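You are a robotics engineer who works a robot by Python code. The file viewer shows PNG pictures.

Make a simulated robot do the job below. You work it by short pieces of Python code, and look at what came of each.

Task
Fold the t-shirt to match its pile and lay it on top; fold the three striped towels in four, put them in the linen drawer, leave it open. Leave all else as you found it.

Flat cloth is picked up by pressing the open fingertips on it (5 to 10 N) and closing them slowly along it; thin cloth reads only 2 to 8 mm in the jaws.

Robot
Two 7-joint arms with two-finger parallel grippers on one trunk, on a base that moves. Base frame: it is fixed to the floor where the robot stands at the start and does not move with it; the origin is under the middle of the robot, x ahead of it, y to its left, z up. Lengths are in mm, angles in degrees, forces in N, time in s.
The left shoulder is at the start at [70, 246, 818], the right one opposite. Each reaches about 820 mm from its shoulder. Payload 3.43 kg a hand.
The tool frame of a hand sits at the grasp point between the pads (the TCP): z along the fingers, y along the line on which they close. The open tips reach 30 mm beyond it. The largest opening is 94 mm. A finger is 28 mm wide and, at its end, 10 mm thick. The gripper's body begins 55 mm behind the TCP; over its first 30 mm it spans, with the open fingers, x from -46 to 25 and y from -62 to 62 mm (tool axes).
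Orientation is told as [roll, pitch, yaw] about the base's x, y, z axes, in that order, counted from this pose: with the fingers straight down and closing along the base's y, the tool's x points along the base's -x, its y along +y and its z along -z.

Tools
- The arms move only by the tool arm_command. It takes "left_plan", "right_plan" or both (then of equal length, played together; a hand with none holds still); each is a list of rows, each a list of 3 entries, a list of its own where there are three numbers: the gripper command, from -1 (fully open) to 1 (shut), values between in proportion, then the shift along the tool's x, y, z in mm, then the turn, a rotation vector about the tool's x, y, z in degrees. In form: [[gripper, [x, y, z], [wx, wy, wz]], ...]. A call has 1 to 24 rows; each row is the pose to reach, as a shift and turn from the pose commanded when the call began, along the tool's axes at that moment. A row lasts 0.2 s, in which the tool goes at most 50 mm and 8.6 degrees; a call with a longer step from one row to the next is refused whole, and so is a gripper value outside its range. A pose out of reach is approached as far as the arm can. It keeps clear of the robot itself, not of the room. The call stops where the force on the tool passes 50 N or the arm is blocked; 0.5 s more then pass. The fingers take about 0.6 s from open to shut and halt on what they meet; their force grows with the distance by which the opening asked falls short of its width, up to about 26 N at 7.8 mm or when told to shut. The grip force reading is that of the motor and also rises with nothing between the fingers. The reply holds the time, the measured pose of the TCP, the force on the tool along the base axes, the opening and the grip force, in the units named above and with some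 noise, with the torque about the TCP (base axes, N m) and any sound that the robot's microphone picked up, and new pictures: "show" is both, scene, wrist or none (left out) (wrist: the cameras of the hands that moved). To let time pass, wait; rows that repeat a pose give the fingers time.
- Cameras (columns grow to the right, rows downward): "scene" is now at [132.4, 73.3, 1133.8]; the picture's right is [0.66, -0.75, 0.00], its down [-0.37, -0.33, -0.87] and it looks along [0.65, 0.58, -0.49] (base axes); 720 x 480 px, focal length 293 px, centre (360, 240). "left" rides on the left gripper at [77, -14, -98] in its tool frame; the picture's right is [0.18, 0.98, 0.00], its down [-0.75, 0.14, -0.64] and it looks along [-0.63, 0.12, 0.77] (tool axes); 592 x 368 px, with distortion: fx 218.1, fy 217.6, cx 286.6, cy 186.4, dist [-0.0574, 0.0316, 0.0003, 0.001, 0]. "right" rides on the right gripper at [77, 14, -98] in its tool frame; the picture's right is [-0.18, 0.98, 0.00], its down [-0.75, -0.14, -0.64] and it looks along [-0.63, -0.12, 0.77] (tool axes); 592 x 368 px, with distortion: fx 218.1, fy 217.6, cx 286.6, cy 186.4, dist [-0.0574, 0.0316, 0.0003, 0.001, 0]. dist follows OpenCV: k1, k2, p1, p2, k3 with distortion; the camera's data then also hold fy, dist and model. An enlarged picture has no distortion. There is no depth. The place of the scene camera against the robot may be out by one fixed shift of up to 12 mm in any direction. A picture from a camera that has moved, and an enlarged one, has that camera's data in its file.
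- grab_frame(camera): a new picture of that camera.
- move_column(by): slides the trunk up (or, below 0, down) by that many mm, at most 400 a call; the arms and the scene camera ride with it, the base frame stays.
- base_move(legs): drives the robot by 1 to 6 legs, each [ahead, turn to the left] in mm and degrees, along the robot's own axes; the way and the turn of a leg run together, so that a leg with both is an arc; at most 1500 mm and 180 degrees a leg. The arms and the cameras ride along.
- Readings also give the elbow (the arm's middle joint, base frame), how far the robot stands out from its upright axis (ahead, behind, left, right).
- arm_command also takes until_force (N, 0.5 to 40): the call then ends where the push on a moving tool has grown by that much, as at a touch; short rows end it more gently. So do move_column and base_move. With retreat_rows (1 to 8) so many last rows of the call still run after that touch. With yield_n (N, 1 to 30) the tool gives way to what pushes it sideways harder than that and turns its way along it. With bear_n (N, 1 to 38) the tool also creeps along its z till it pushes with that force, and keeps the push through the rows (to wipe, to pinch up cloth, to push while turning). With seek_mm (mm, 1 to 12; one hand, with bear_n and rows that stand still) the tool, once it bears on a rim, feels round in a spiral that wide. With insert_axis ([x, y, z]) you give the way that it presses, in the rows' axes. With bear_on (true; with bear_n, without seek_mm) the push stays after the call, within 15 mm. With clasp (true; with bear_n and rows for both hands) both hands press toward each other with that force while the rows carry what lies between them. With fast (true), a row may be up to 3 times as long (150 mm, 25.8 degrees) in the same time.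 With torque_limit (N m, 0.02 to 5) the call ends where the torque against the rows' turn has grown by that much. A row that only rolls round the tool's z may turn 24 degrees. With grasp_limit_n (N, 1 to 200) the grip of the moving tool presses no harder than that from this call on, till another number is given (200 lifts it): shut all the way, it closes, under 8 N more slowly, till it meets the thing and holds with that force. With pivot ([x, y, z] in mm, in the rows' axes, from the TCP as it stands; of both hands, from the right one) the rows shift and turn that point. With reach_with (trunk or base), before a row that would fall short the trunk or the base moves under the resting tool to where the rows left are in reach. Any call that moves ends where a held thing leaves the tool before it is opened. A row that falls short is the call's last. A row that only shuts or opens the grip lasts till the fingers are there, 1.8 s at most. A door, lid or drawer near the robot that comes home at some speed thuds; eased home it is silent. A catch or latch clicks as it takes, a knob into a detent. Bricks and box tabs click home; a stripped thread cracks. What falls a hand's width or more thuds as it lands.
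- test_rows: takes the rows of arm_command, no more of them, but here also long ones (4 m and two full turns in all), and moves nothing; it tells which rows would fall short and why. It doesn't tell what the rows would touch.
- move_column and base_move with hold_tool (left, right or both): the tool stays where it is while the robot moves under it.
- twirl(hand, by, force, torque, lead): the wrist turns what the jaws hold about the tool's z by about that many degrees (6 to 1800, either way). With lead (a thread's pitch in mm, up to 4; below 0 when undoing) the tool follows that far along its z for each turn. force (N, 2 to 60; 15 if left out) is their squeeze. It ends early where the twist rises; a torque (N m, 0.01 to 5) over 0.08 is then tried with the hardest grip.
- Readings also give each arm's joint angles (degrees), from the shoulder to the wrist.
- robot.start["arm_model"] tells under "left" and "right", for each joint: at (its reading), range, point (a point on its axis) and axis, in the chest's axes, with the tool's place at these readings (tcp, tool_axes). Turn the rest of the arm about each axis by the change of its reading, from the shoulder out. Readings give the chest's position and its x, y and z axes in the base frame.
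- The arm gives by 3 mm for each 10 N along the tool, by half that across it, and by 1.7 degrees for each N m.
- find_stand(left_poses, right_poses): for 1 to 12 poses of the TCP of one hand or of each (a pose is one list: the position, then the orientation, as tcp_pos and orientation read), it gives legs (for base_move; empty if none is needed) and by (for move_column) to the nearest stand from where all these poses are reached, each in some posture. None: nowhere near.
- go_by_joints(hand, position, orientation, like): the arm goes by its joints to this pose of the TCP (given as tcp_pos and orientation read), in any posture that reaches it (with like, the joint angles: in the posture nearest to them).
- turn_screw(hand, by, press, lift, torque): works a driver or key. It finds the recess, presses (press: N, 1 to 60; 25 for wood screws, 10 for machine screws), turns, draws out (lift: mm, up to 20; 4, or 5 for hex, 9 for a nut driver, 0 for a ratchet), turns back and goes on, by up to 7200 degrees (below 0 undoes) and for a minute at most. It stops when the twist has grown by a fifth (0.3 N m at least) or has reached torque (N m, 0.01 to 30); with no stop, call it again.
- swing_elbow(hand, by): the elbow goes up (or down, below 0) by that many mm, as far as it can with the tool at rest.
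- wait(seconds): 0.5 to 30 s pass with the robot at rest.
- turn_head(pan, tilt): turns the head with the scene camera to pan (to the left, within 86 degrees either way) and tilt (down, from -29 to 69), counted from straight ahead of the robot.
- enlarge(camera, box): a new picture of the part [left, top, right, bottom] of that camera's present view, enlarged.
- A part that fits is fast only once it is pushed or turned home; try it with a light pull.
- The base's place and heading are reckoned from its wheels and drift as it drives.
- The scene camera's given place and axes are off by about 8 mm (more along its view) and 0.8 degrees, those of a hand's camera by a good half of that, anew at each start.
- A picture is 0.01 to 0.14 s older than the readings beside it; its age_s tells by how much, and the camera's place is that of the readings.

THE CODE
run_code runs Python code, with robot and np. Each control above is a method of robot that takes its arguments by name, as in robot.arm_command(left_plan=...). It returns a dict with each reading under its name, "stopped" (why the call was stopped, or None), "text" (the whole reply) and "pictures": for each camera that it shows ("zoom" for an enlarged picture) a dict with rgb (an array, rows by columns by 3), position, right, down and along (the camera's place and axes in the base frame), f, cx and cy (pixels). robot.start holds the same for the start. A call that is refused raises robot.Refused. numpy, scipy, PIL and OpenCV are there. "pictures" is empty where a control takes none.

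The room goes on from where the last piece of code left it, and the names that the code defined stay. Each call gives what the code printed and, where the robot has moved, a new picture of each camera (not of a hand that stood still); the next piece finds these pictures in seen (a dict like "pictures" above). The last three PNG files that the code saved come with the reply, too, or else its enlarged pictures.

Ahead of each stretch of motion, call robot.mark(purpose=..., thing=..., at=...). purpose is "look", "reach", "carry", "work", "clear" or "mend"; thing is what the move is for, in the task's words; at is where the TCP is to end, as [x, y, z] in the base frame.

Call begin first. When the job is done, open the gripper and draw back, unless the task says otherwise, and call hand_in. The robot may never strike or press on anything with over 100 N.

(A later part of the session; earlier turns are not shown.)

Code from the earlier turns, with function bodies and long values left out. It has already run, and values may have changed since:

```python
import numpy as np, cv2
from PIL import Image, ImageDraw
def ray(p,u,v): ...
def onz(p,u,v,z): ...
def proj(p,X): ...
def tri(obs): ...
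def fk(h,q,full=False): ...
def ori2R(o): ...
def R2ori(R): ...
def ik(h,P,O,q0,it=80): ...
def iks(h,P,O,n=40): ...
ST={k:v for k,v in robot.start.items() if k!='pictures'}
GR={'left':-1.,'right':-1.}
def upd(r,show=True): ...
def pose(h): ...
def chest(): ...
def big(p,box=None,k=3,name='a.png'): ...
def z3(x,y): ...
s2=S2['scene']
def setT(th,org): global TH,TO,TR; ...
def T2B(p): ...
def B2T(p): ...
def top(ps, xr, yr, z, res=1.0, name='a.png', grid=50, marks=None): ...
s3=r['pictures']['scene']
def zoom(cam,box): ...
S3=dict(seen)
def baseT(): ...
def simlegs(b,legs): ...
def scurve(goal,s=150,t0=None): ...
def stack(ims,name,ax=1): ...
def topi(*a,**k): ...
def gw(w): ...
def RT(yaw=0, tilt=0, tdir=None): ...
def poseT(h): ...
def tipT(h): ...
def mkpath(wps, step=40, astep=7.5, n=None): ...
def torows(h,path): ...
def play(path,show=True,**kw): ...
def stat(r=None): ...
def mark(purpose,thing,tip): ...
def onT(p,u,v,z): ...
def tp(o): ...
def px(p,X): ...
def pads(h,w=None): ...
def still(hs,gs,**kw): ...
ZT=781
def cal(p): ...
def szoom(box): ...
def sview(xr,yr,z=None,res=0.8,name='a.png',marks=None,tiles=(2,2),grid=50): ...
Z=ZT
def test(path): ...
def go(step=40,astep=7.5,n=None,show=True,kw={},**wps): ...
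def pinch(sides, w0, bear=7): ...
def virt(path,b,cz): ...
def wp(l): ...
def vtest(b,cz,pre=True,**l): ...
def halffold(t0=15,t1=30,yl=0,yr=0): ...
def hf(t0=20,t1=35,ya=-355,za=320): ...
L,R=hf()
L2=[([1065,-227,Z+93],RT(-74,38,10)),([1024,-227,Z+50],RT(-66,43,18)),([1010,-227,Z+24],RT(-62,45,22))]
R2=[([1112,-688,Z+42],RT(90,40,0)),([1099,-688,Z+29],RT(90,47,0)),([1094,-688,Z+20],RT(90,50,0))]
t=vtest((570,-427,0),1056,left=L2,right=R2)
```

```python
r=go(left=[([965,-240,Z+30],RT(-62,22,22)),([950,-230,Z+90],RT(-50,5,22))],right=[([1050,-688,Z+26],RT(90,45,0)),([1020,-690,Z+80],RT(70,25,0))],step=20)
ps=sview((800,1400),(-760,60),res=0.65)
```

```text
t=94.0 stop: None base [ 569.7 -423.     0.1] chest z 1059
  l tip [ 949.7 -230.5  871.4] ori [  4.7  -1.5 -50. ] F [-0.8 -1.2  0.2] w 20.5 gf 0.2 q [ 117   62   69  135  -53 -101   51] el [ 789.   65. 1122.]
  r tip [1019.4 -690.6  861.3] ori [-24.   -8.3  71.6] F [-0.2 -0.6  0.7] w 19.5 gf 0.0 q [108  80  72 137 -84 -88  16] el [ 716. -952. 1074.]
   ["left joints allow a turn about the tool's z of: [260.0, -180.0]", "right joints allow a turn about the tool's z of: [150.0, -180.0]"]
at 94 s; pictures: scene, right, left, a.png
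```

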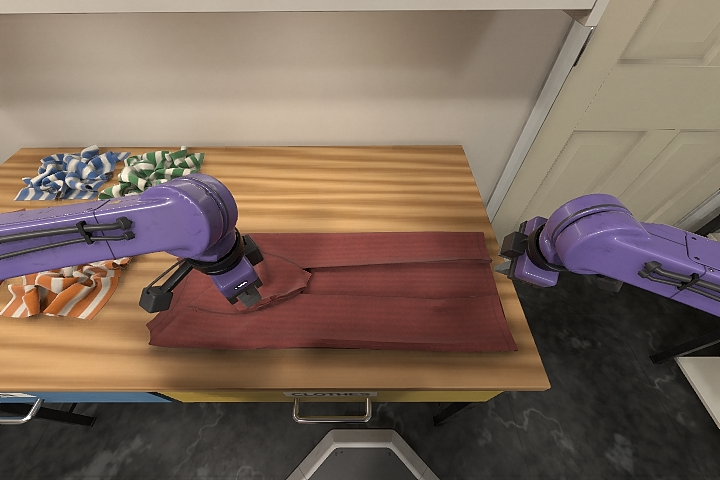

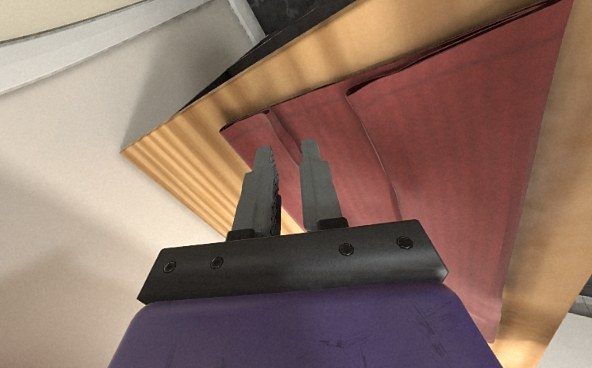

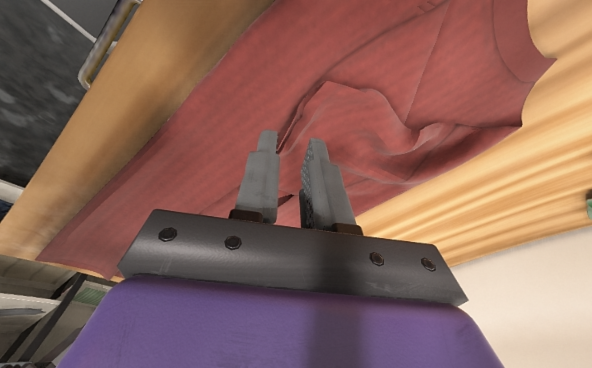

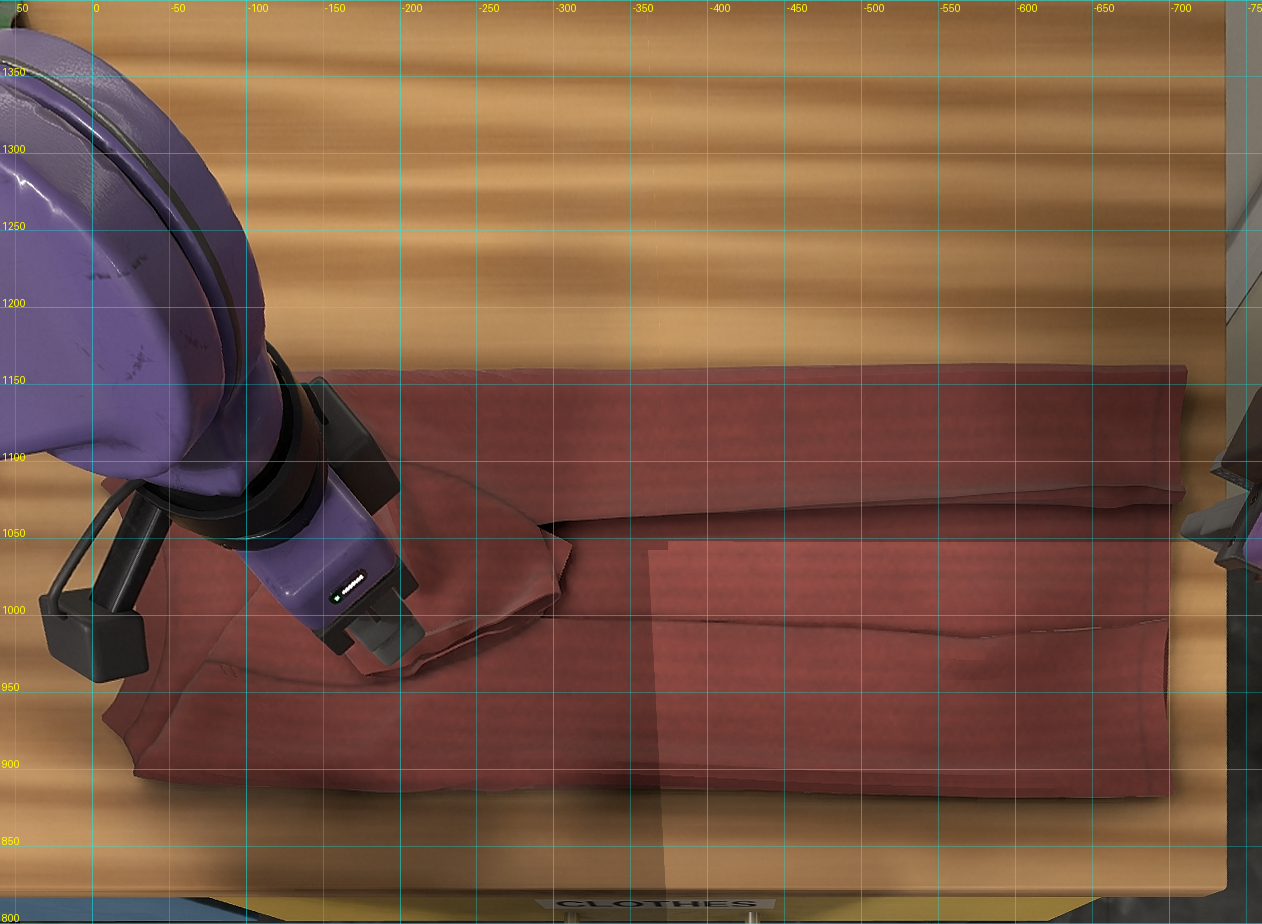

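```python
za=zoom('left',[260,40,560,226]);L7=robot.grab_frame(camera='left')['pictures']['left']
_=top([L7,za],(880,1200),(-340,20),Z+10,0.4)
Image.fromarray(za['rgb']).resize((1184,736),Image.LANCZOS).save('b.png')
```

```text
at 94 s; pictures: a.png, b.png
```

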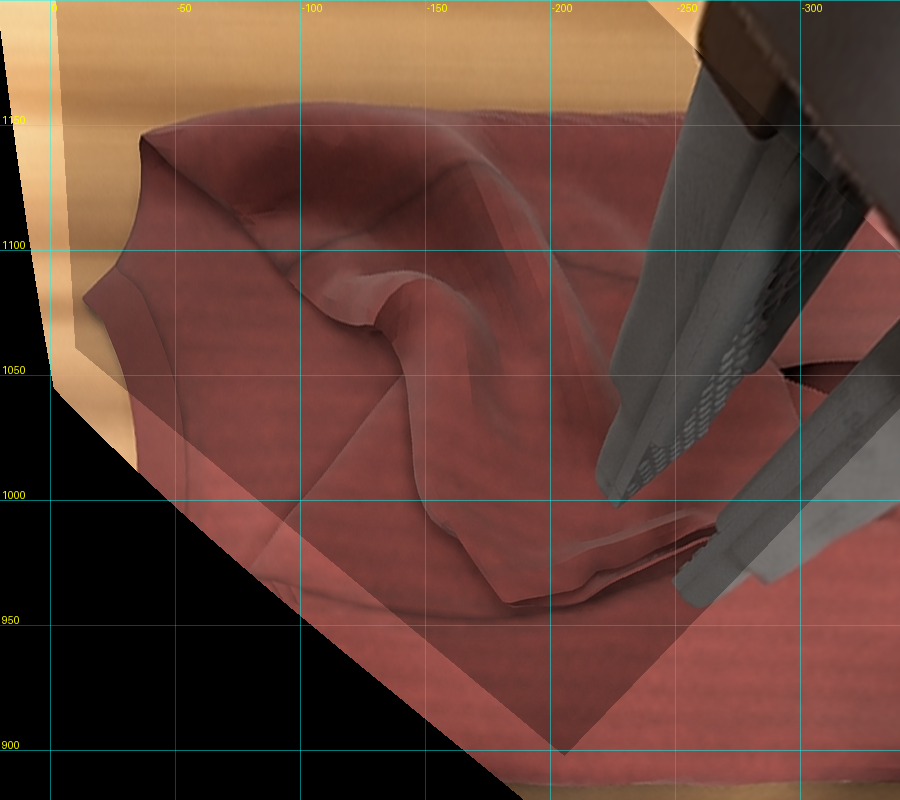

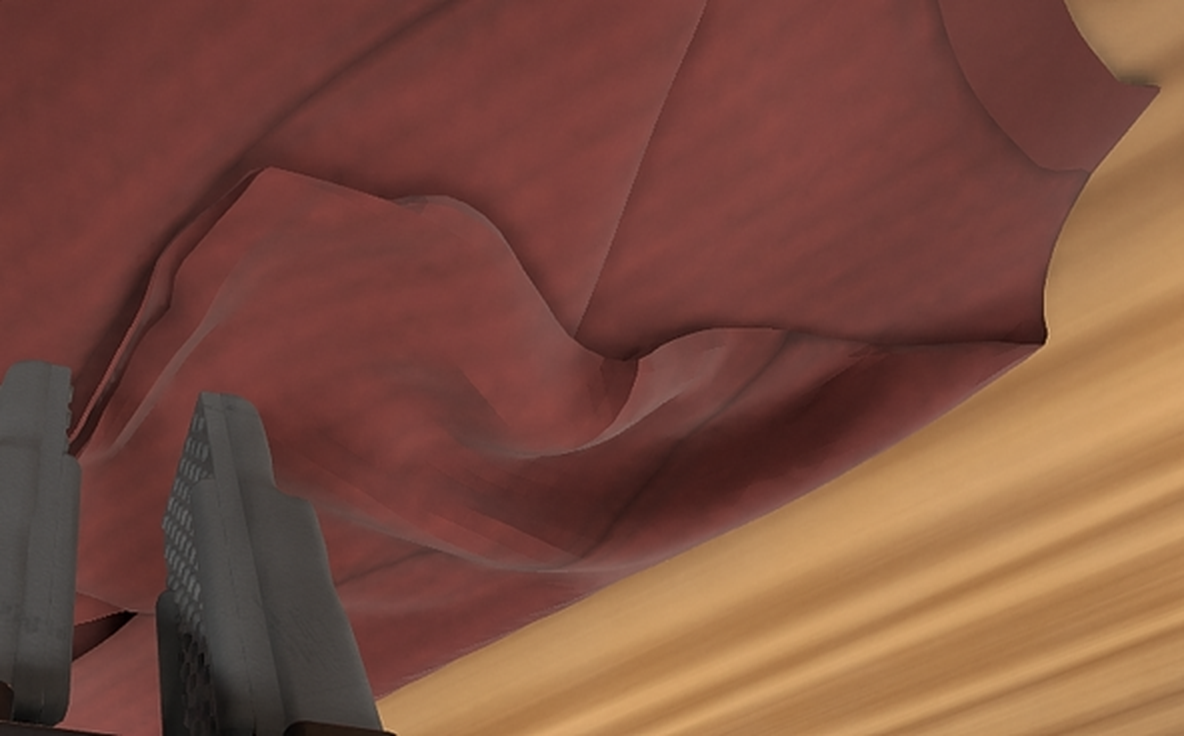

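```python
mark('work','t-shirt: smooth the far sleeve',[965,-170,Z+14])
r=go(left=[([1060,-170,Z+65],RT(-10),gw(32)),([1122,-140,Z+45],RT(10)),([1120,-140,Z+15],),([1000,-165,Z+14],),([965,-174,Z+15],),([950,-200,Z+70],)],step=18)
za=zoom('left',[160,0,592,250]);ps=sview((800,1400),(-760,60),res=0.65)
```

```text
t=100.5 stop: None base [ 569.7 -423.     0.1] chest z 1059
  l tip [ 950.1 -200.8  850.8] ori [-0.1 -0.1 10. ] F [-0.4  0.2  0.1] w 32.5 gf 0.1 q [120  67  61 132 -52 -98 102] el [ 767.   78. 1116.]
  r tip [1019.6 -690.2  861.1] ori [-24.   -8.2  71.6] F [-0.2 -0.1  1. ] w 19.5 gf 0.1 q [108  80  72 137 -84 -88  16] el [ 716. -952. 1073.]
   ["left joints allow a turn about the tool's z of: [280.0, -170.0]"]
at 101 s; pictures: scene, left, a.png
```

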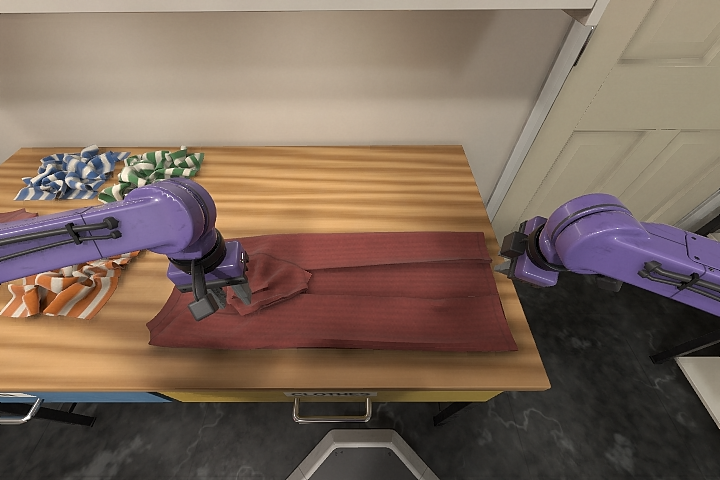

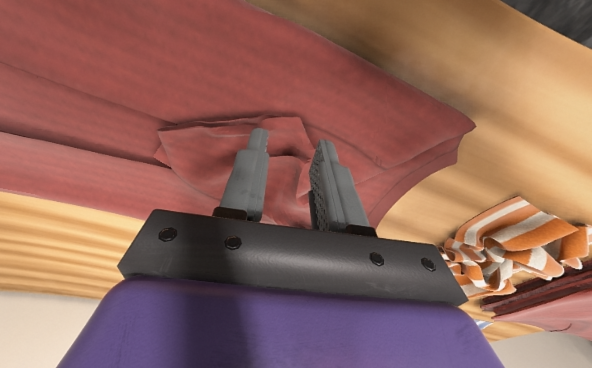

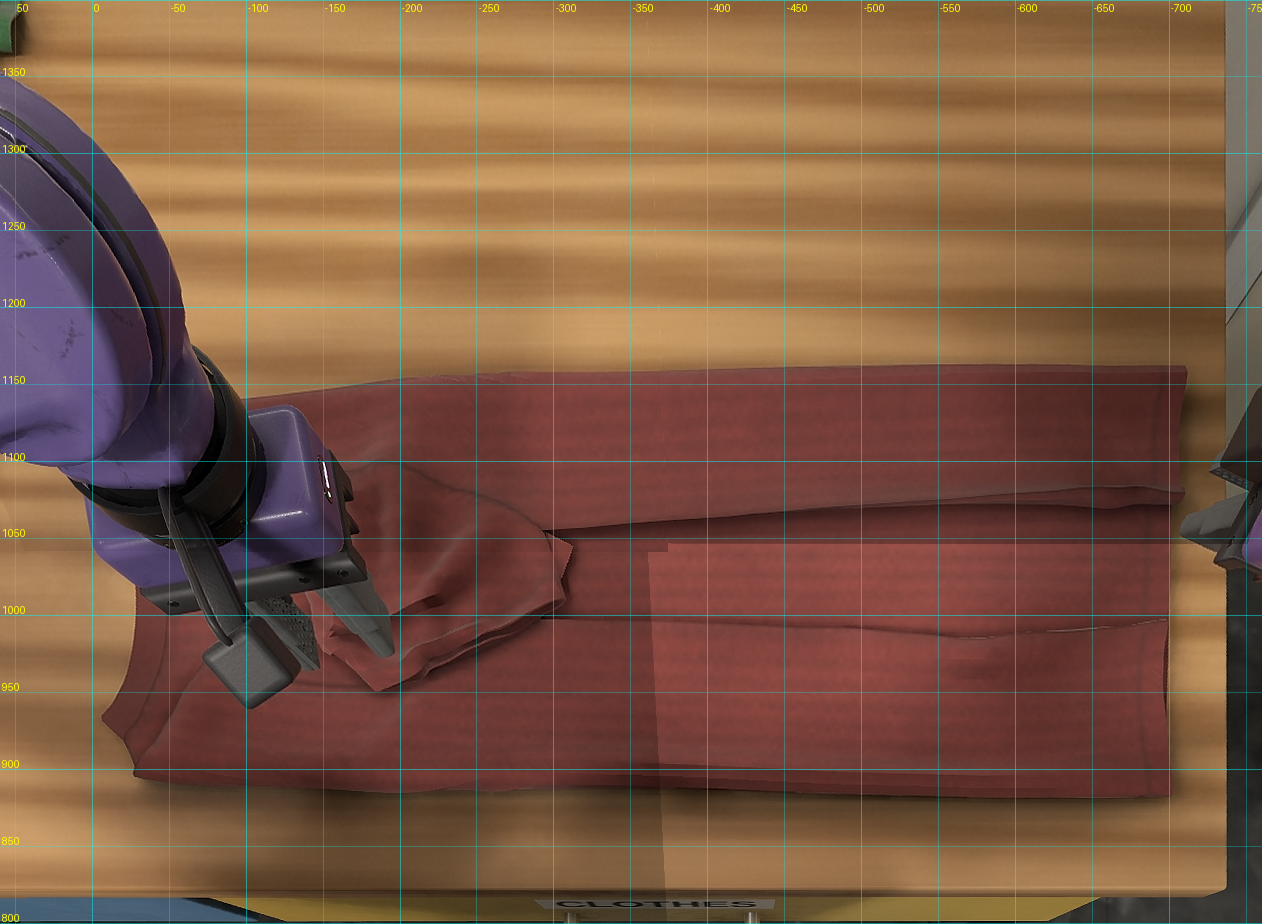

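```python
def RT2(yaw,tx=0,ty=0):
    # fingers lean toward +x by tx and toward +y by ty
    return RT(yaw,np.hypot(tx,ty),np.degrees(np.arctan2(ty,tx)))
LH=[([1135,-692,Z+2],RT2(0,8,3)),([1135,-540,Z+170],RT2(0,25,0)),([1132,-360,Z+310],RT2(0,35,0)),([1128,-190,Z+185],RT2(0,22,8)),([1125,-35,Z+30],RT2(0,5,10))]
RH=[([903,-684,Z+2],RT2(0,0,3)),([903,-535,Z+170],RT2(0,0,3)),([905,-358,Z+310],RT2(0,0,15)),([907,-190,Z+185],RT2(0,0,32)),([908,-35,Z+30],RT2(0,0,35))]
for cz in(1059,1118):
    for h in(-25,-30): print('A',h,cz,vtest((570,-423,h),cz,left=LH[:3],right=RH[:3])[:200].replace('\n',' | '))
    for h in(12,17,22): print('B',h,cz,vtest((570,-423,h),cz,left=LH[2:],right=RH[2:])[:200].replace('\n',' | '))
```

```text
A -25 1059 every row is in reach
A -30 1059 every row is in reach
B 12 1059 every row is in reach
B 17 1059 every row is in reach
B 22 1059 every row is in reach
A -25 1118 every row is in reach
A -30 1118 every row is in reach
B 12 1118 every row is in reach
B 17 1118 every row is in reach
B 22 1118 every row is in reach
at 101 s; pictures: scene
```

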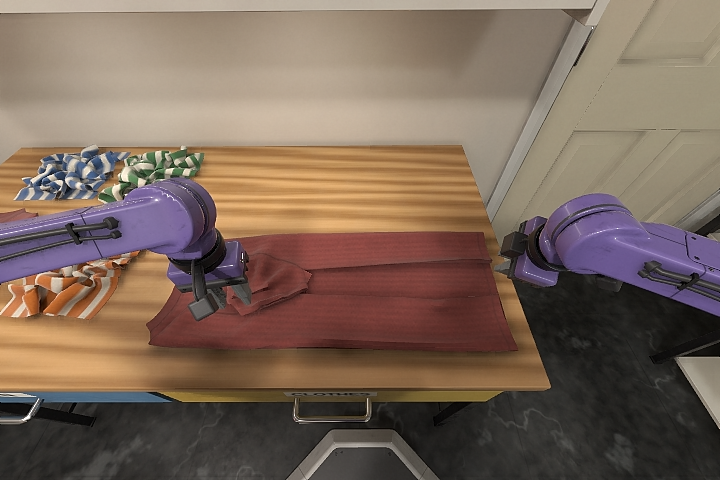

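```python
mark('reach','t-shirt: hem corners',[1135,-692,Z+25])
r=upd(robot.base_move(legs=[[0,-27]]),False)
r=go(left=[([1100,-620,Z+70],RT2(0,8,3),gw(44)),([1135,-692,Z+25],)],right=[([885,-730,Z+70],RT2(8,0,3),gw(44)),([903,-684,Z+25],RT2(0,0,3))])
def hview(boxl=None,boxr=None,z=None,res=0.4,half=110,name='a.png'):
    z=ZT+3 if z is None else z;ims=[]
    for h in('left','right'):
        t=tipT(h);p=robot.grab_frame(camera=h)['pictures'][h]
        ims.append(topi([p],(round(t[0])-half,round(t[0])+half),(round(t[1])-half-20,round(t[1])+half+20),z,res,marks=pads(h)))
    stack(ims,name)
hview(z=Z+4)
```

```text
t=105.1 stop: None base [ 568.2 -424.2  -26.5] chest z 1059
  l tip [1134.3 -692.1  805.7] ori [ 3.1 -8.  -0.2] F [-0.4 -2.   0.2] w 43.4 gf 0.1 q [ 99  -1  65  50 -48 -93 103] el [ 986. -396. 1089.]
  r tip [ 903.4 -683.9  805.8] ori [3.1 0.1 0. ] F [ 0.3 -0.3  0.2] w 44.6 gf 0.1 q [106  37  69 116 -57 -85  73] el [ 671. -920. 1115.]
   ["left joints allow a turn about the tool's z of: [280.0, -90.0]", "right joints allow a turn about the tool's z of: [170.0, -280.0]"]
at 105 s; pictures: scene, right, left, a.png
```

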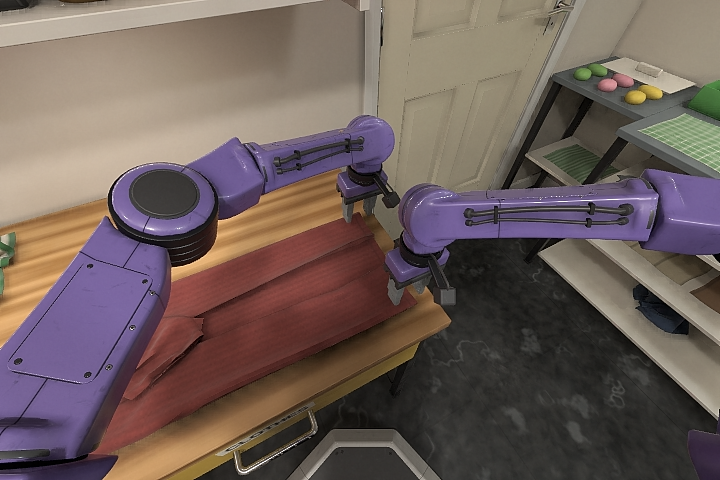

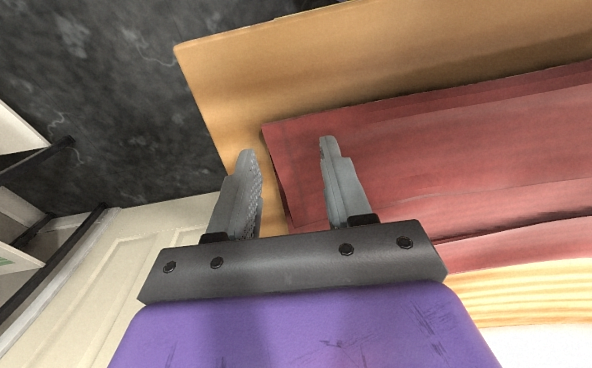

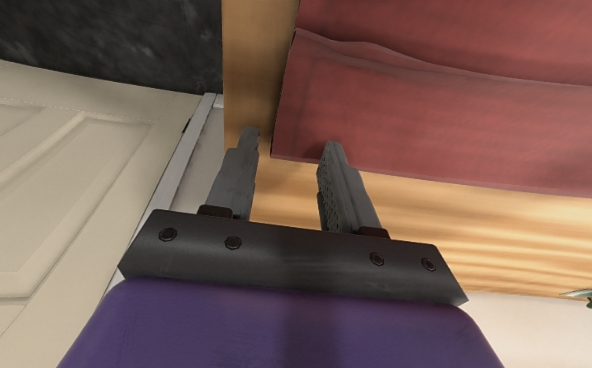

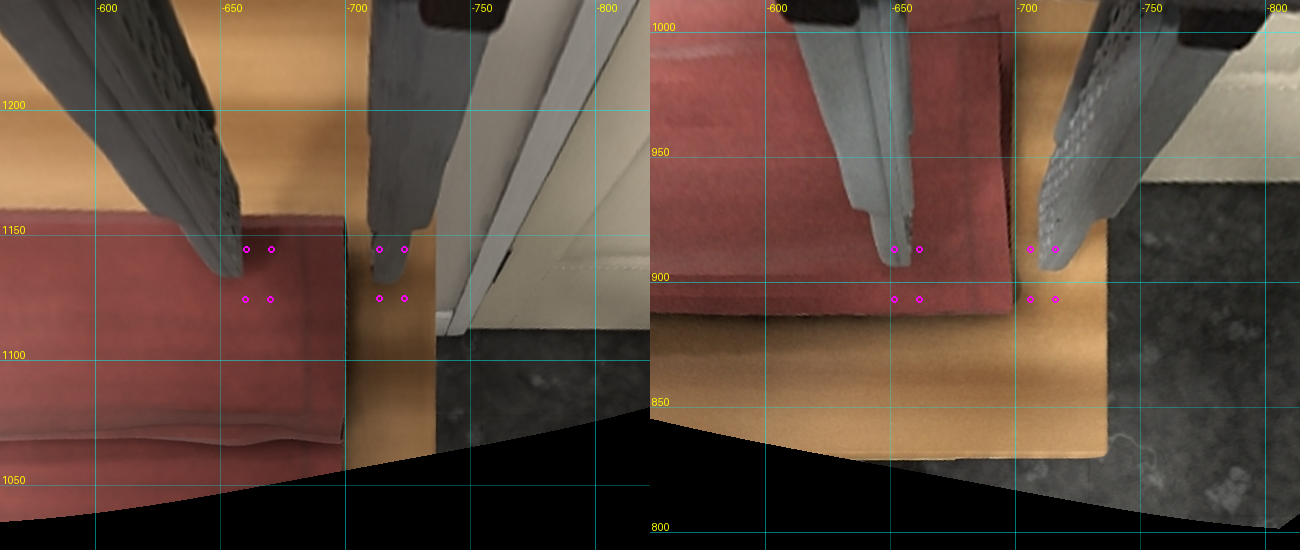

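```python
def press(hs,bear=7,n=3):
    for k in range(3):
        r=robot.arm_command(**{h+'_plan':[[GR[h],[0,0,0],[0,0,0]]]*n for h in hs},bear_n=bear);upd(r,False)
        if min(ST[h+'_force'][2] for h in hs)>bear*0.55: break
    return r
def pinch(sides,w0,bear=7,wend=4):
    ws=list(np.linspace(w0,14,max(2,int(round((w0-14)/7)))+1)[1:])+[0,0,0]
    plans={h+'_plan':[[gw(w),[0,float(s*(w0-max(w,wend))/2),0],[0,0,0]] for w in ws] for h,s in sides.items()}
    r=robot.arm_command(**plans,bear_n=bear);upd(r,False)
    for h in sides: GR[h]=1.
    stat(r);return r
mark('work','t-shirt: pinch the hem corners',[1136,-684,Z+3])
r=go(left=[([1136,-684,Z+6],)],right=[([906,-682,Z+6],)],step=12,show=False)
r=press(['left','right']);stat(r)
r=pinch(dict(left=1,right=1),44,wend=8)
za=zoom('left',[200,60,400,190]);zb=zoom('right',[200,80,380,200])
```

```text
t=107.6 stop: None base [ 568.2 -424.2  -26.6] chest z 1058
  l tip [1136.9 -683.7  784.2] ori [ 3.1 -8.  -0.1] F [-1.3 -1.7  5.2] w 43.4 gf 0.0 q [ 96   0  66  51 -51 -91 103] el [ 990. -390. 1077.]
  r tip [ 905.6 -682.1  782.8] ori [ 3.3 -0.1  0.1] F [-0.3 -1.1  7.1] w 44.6 gf 0.1 q [102  36  68 115 -61 -84  73] el [ 676. -920. 1099.]
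   ["left joints allow a turn about the tool's z of: [280.0, -90.0]", "right joints allow a turn about the tool's z of: [170.0, -260.0]"]
t=109.2 stop: None base [ 568.3 -424.3  -26.6] chest z 1058
  l tip [1136.6 -666.9  785.3] ori [ 2.9 -8.1 -0.2] F [-1.2 -3.8  6.6] w 6.8 gf 11.4 q [ 98   4  64  58 -52 -89 104] el [1002. -370. 1087.]
  r tip [ 905.6 -665.   783.9] ori [ 3.1 -0.2  0.1] F [-0.2 -2.1  7.4] w 7.1 gf 8.2 q [102  33  68 115 -61 -83  76] el [ 687. -912. 1103.]
   ["left joints allow a turn about the tool's z of: [280.0, -90.0]", "right joints allow a turn about the tool's z of: [160.0, -260.0]"]
at 109 s; pictures: scene, right, left, 241_zoom.png, 242_zoom.png
```

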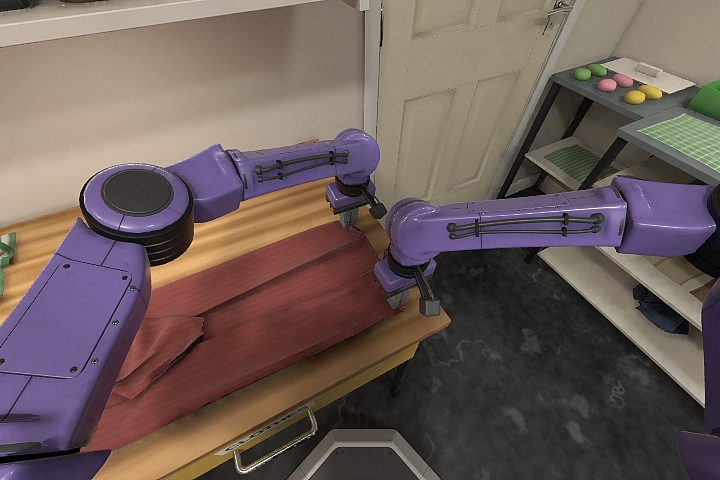

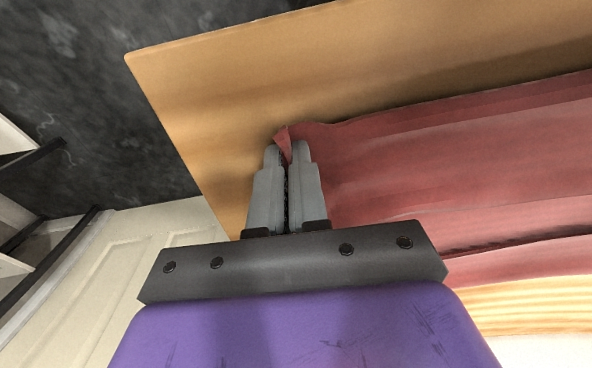

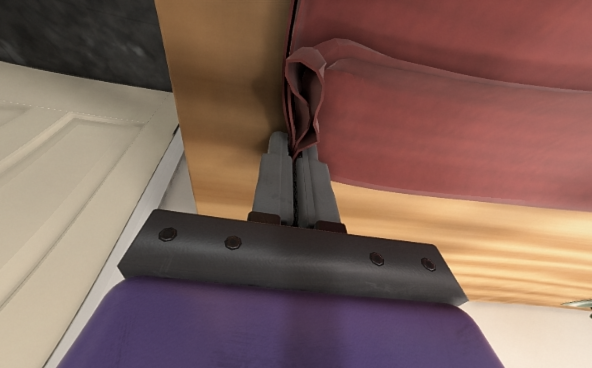

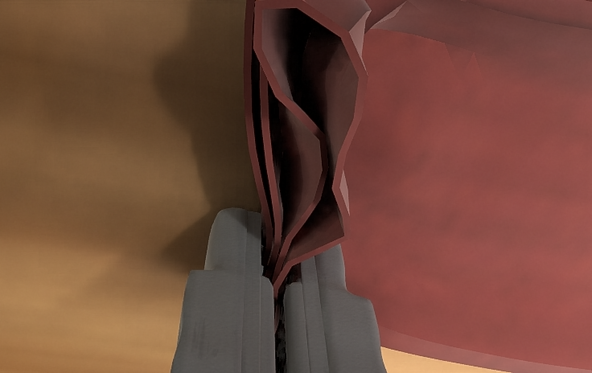

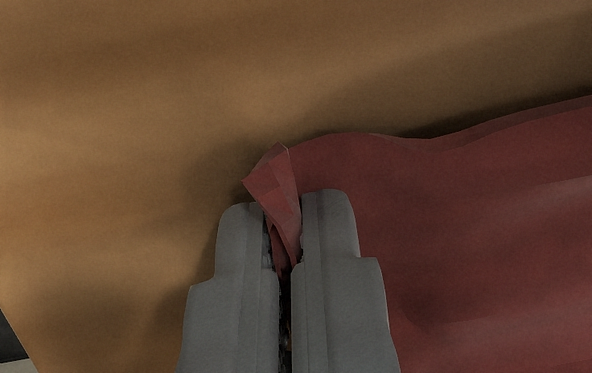

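```python
mark('work','t-shirt: fold the hem up to the collar',[1128,-55,Z+30])
r=go(left=[([1136,-650,Z+32],),([1135,-520,Z+160],RT2(0,18,0)),([1133,-372,Z+292],RT2(0,25,0))],right=[([905,-648,Z+32],),([905,-518,Z+160],),([906,-370,Z+292],RT2(0,0,15))],step=32)
assert min(ST['left_width'],ST['right_width'])>2
r=upd(robot.base_move(legs=[[0,43]],hold_tool='both'),False);stat(r)
```

```text
t=112.4 stop: None base [ 568.2 -424.2  -26.5] chest z 1059
  l tip [1133.8 -371.7 1069.8] ori [  0.2 -24.9  -0.1] F [-0.  -2.7 -0.5] w 6.2 gf 9.7 q [ 148   62   62  115  -42 -117  112] el [ 940.  -62. 1187.]
  r tip [ 907.1 -369.1 1070.4] ori [14.7  0.2  0.1] F [-0.1 -0.3 -0.5] w 5.6 gf 4.7 q [128  -7  95  82 -16 -98  95] el [ 749. -717. 1238.]
   ["left joints allow a turn about the tool's z of: [310.0, -70.0]", "right joints allow a turn about the tool's z of: [110.0, -310.0]"]
t=119.5 stop: None base [ 573.  -425.6   15.1] chest z 1059
  l tip [1134.8 -382.9 1069.6] ori [  0.3 -25.1  -1.1] F [ 1.5 -0.7 -0.4] w 6.2 gf 9.7 q [124  -1  82  67 -46 -96  81] el [ 817. -138. 1216.]
  r tip [ 908.5 -374.7 1069.7] ori [15.1  0.  -1.2] F [ 0.2  0.  -0.1] w 5.6 gf 4.9 q [140  41  81 119 -18 -94 121] el [ 896. -765. 1239.]
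at 120 s; pictures: scene, right, left
```

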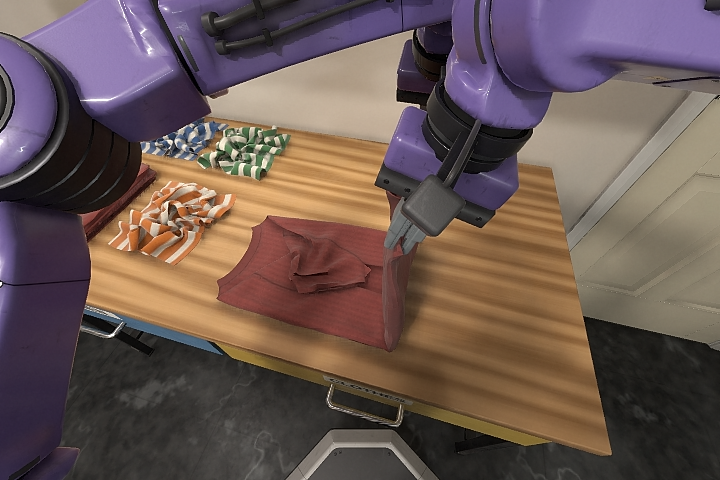

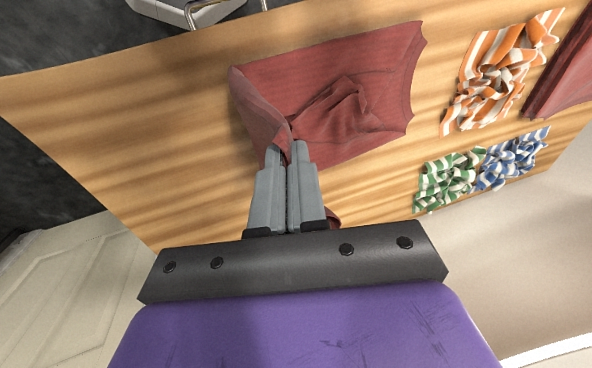

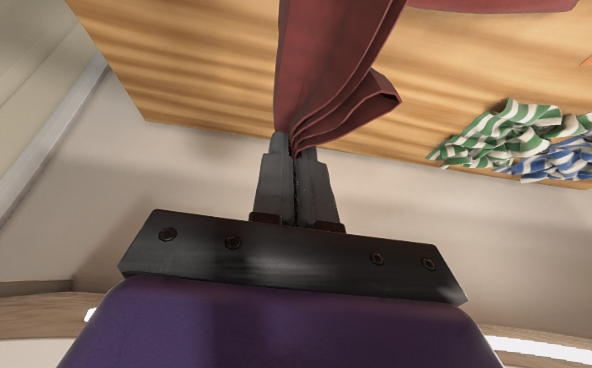

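```python
ps=sview((800,1300),(-480,320),res=0.65,z=Z+4)
```

```text
at 120 s; pictures: a.png
```

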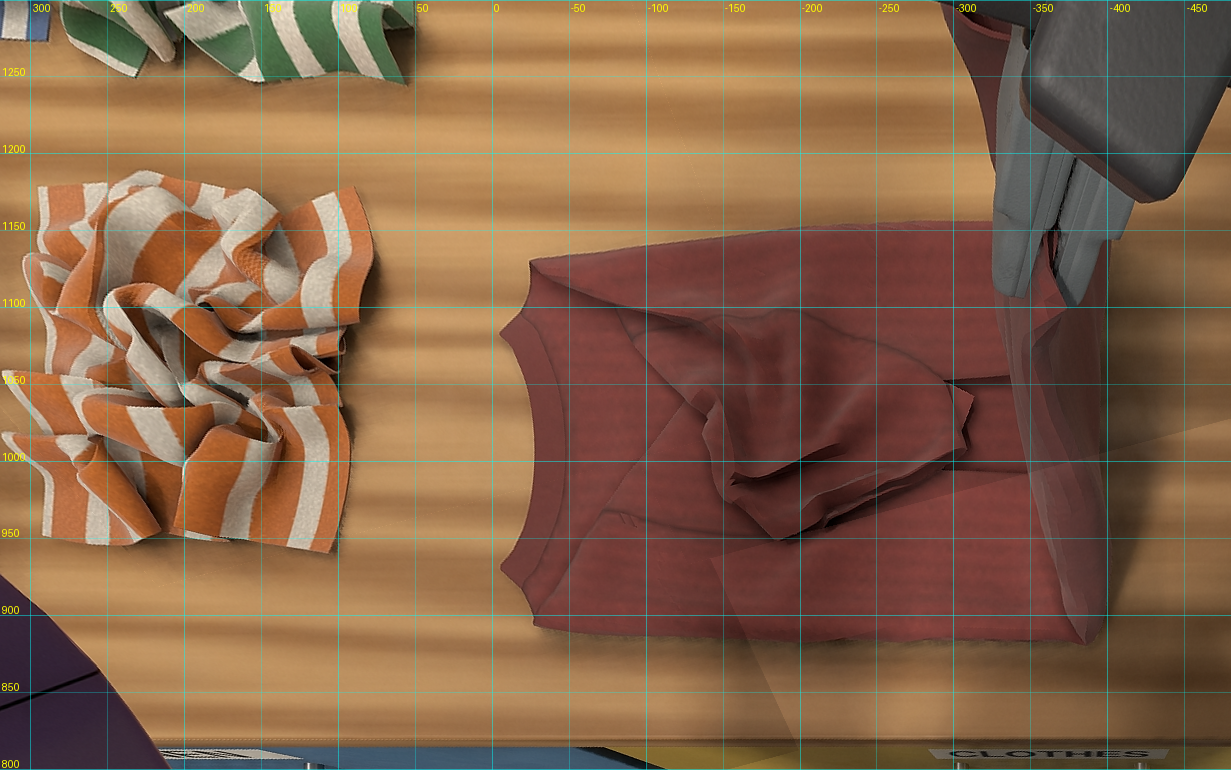

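```python
for t1 in(10,20,28,35):
    pa=mkpath(dict(left=[([1131,-220,Z+182],RT2(0,16,4)),([1128,-100,Z+68],RT2(0,6,2)),([1127,-52,Z+26],RT2(0,4,0))],right=[([903,-220,Z+182],RT2(0,0,max(t1,18))),([900,-100,Z+68],RT2(0,0,t1)),([899,-52,Z+26],RT2(0,0,t1))]),step=30)
    print(t1)
    if test(pa): break
r=play(pa)
ps=sview((800,1300),(-480,120),res=0.6,z=Z+8)
```

```text
10
15 rows: right hand would fall short: row 15 (row 15: the arm would meet the robot's body; short by 26.0 mm and 0.0 degrees; no clear posture reaches the last pose from here; it does with the tool turned by [6.0, 14.0, 2.0] degrees about the base axes; with reach_with the robot looks for a place from which the rows are in reach)
20
t=123.5 stop: None base [ 572.9 -425.7   15.1] chest z 1059
  l tip [1126.9  -52.2  807.7] ori [-0.1 -4.2 -0.2] F [ 0.3 -0.7  0.2] w 6.2 gf 9.5 q [ 97  33  72  68 -54 -90  45] el [ 789.   26. 1082.]
  r tip [898.2 -52.5 807.5] ori [20.  -0.2  0. ] F [-0.1 -0.7  0.8] w 5.6 gf 4.7 q [104 -22  68  67 -53 -60 115] el [ 912. -449. 1112.]
   ["left joints allow a turn about the tool's z of: [220.0, -180.0]", "right joints allow a turn about the tool's z of: [10.0, -290.0]"]
at 124 s; pictures: scene, right, left, a.png
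```

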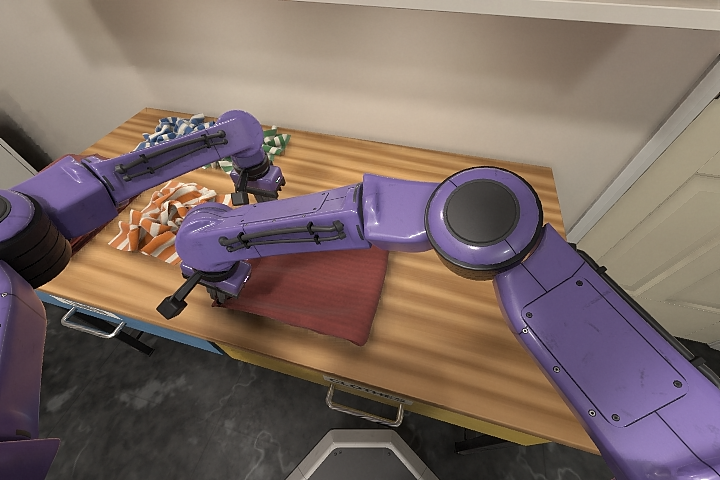

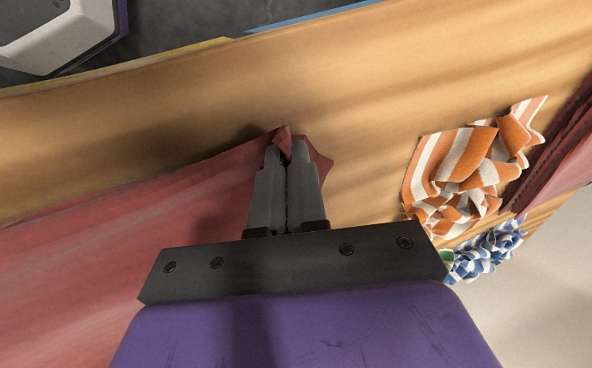

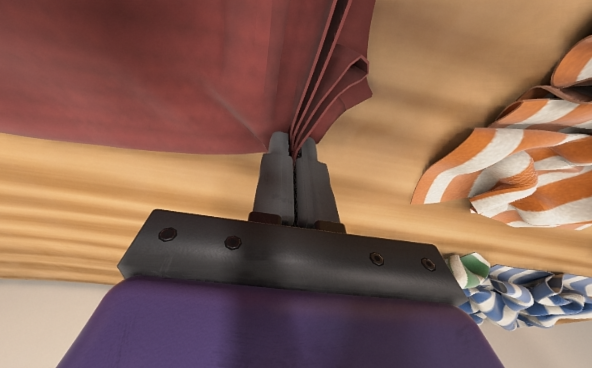

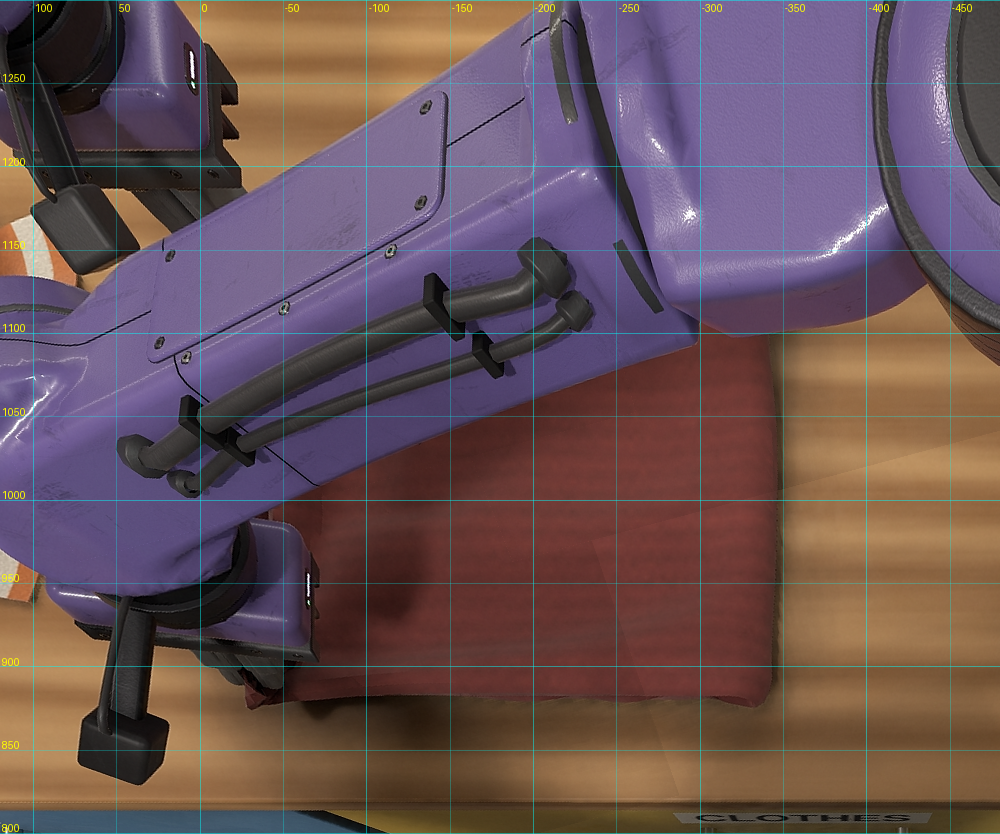

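```python
mark('clear','t-shirt',[1127,-200,Z+90])
r=still(['left','right'],[gw(26)])
r=go(left=[([1127,-15,Z+28],),([1127,-10,Z+70],),([1130,-300,Z+75],RT2(0,8,0),gw(44))],right=[([899,-18,Z+28],RT2(0,0,30)),([899,-20,Z+70],),([903,-300,Z+75],RT2(0,0,5),gw(44))],step=30)
ps=sview((800,1300),(-480,120),res=0.6,z=Z+12)
```

```text
t=129.0 stop: None base [ 572.9 -425.7   15.1] chest z 1059
  l tip [1130.  -300.7  855.7] ori [ 0.  -7.9  0.1] F [ 0.8 -0.2 -0.8] w 45.3 gf 0.0 q [104   7  72  72 -51 -89  73] el [ 847.  -85. 1122.]
  r tip [ 903.2 -300.3  856.2] ori [5.1 0.2 0.2] F [-0.2 -0.1  0.6] w 43.7 gf 0.1 q [120  16  68 116 -48 -73 126] el [ 960. -629. 1195.]
   ["left joints allow a turn about the tool's z of: [260.0, -130.0]", "right joints allow a turn about the tool's z of: [110.0, -350.0]"]
at 129 s; pictures: scene, right, left, a.png
```

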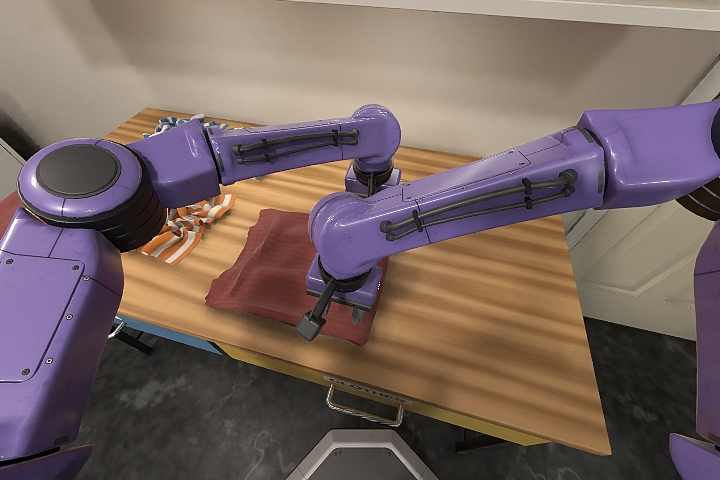

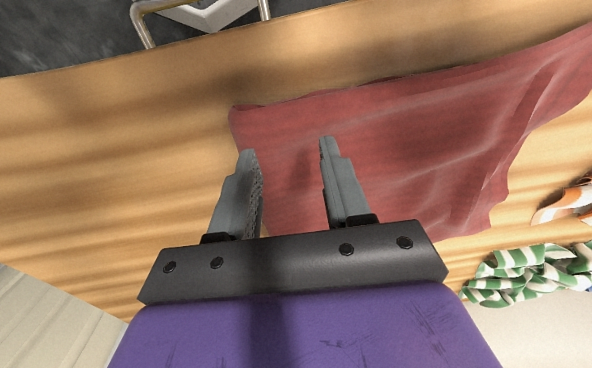

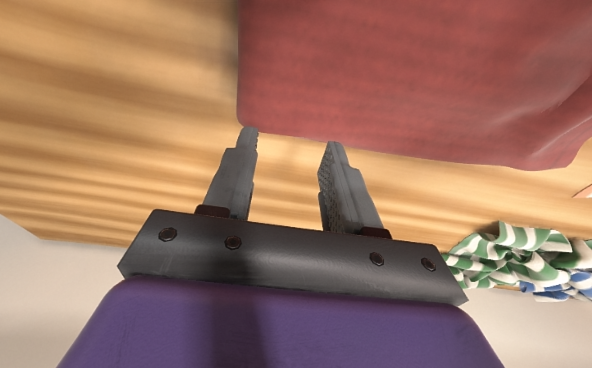

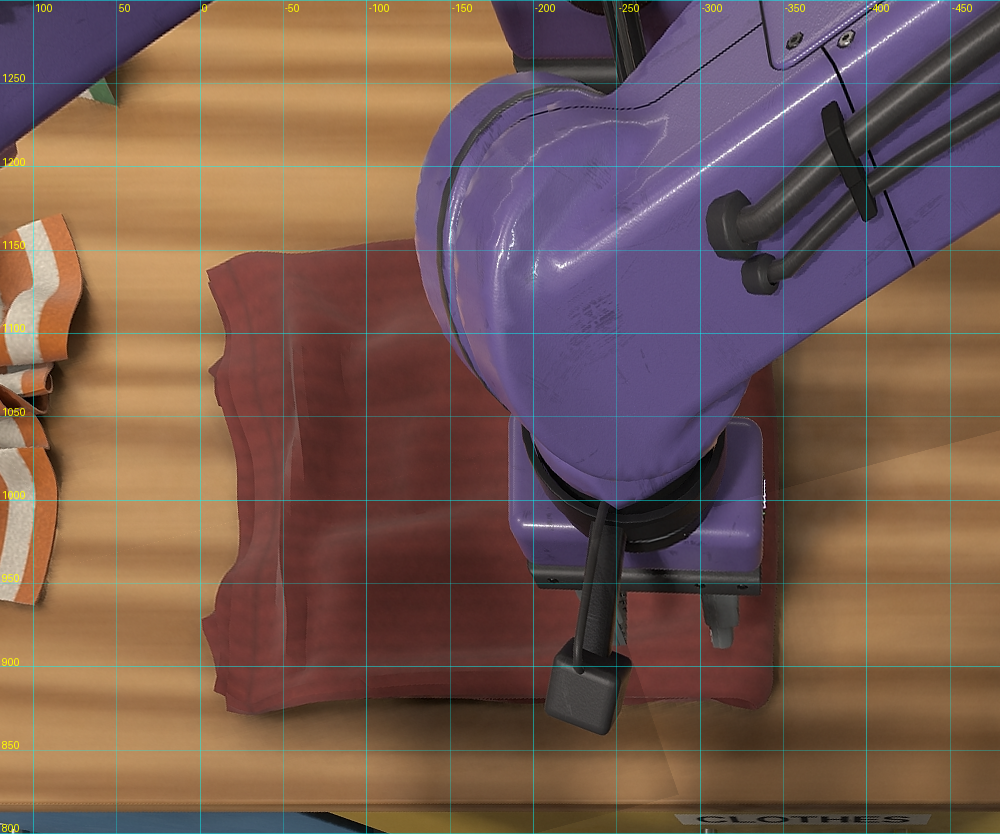

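```python
hview(z=Z+10)
print('counter toe',onT(S3['left'],415,200,0),onT(S3['left'],500,100,0),onT(s3,0,420,0),onT(s3,100,275,0))
print('counter top corner',tp([(s2,211,183),(s3,26,66)]))
```

```text
counter toe [1186.4 1470.     0. ] [ 467.9 1496.7    0. ] [ 288.  1470.3    0. ] [ 975.1 1442.9    0. ]
counter top corner (array([1213.3, 1145.2,  973.5]), [0.7, 0.7])
at 129 s; pictures: a.png
```

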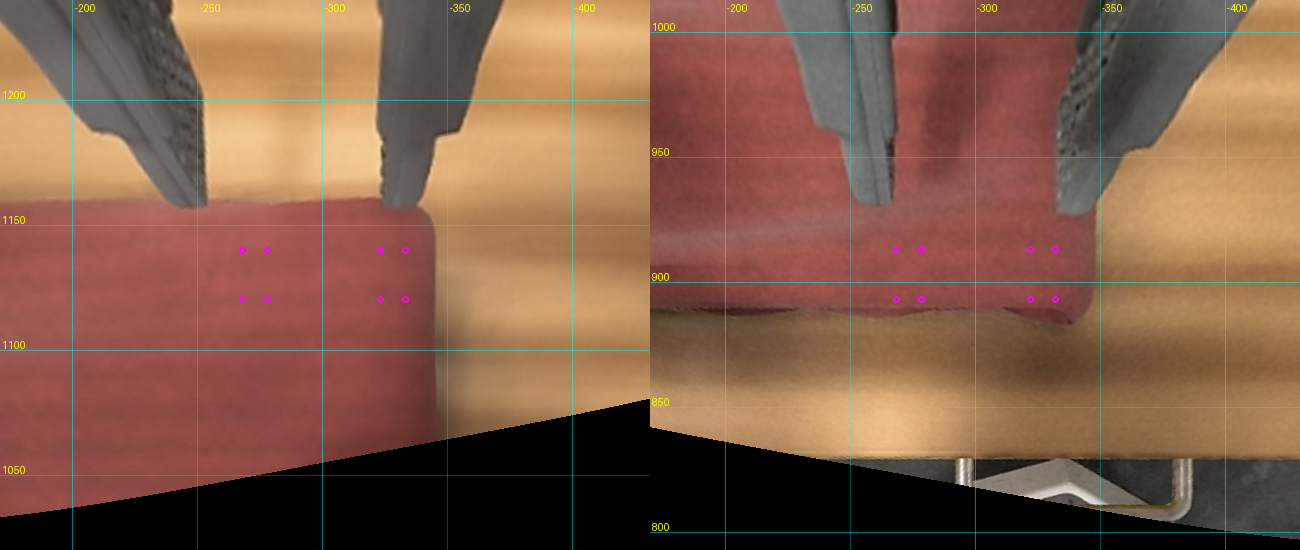

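```python
mark('reach','folded t-shirt: corners of the fold',[1132,-329,Z+5])
r=go(left=[([1132,-327,Z+40],RT2(0,4,7),gw(50)),([1132,-329,Z+9],)],right=[([911,-328,Z+40],RT2(0,0,7),gw(50)),([911,-330,Z+9],)],step=18,show=False)
r=press(['left','right']);stat(r)
r=pinch(dict(left=1,right=1),50,wend=12)
za=zoom('left',[200,40,400,190]);zb=zoom('right',[200,80,380,200])
```

```text
t=132.5 stop: None base [ 572.9 -425.7   15.1] chest z 1059
  l tip [1132.2 -329.   786.2] ori [ 7.2 -3.9 -0.2] F [ 0.3 -1.8  4.3] w 50.2 gf 0.2 q [ 97  -6  68  57 -52 -92  74] el [ 864. -150. 1081.]
  r tip [ 910.5 -329.7  786. ] ori [ 7.3  0.1 -0.2] F [-0.5 -0.5  4.3] w 50.8 gf 0.4 q [114  20  60 122 -65 -63 127] el [ 975. -646. 1162.]
   ["left joints allow a turn about the tool's z of: [250.0, -110.0]", "right joints allow a turn about the tool's z of: [110.0, -310.0]"]
t=134.3 stop: None base [ 573.  -425.6   15.1] chest z 1059
  l tip [1132.1 -311.   788.6] ori [ 7.2 -4.  -0.1] F [-1.  -3.4  6.1] w 8.4 gf 16.8 q [ 98  -3  67  60 -52 -91  73] el [ 863. -135. 1087.]
  r tip [ 910.6 -311.3  788.2] ori [ 7.  -0.3 -0.3] F [ 1.8 -2.3  7.4] w 9.0 gf 26.3 q [114  16  61 118 -63 -64 127] el [ 974. -626. 1164.]
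   ["left joints allow a turn about the tool's z of: [250.0, -120.0]", "right joints allow a turn about the tool's z of: [100.0, -310.0]"]
at 134 s; pictures: scene, right, left, 278_zoom.png, 279_zoom.png
```

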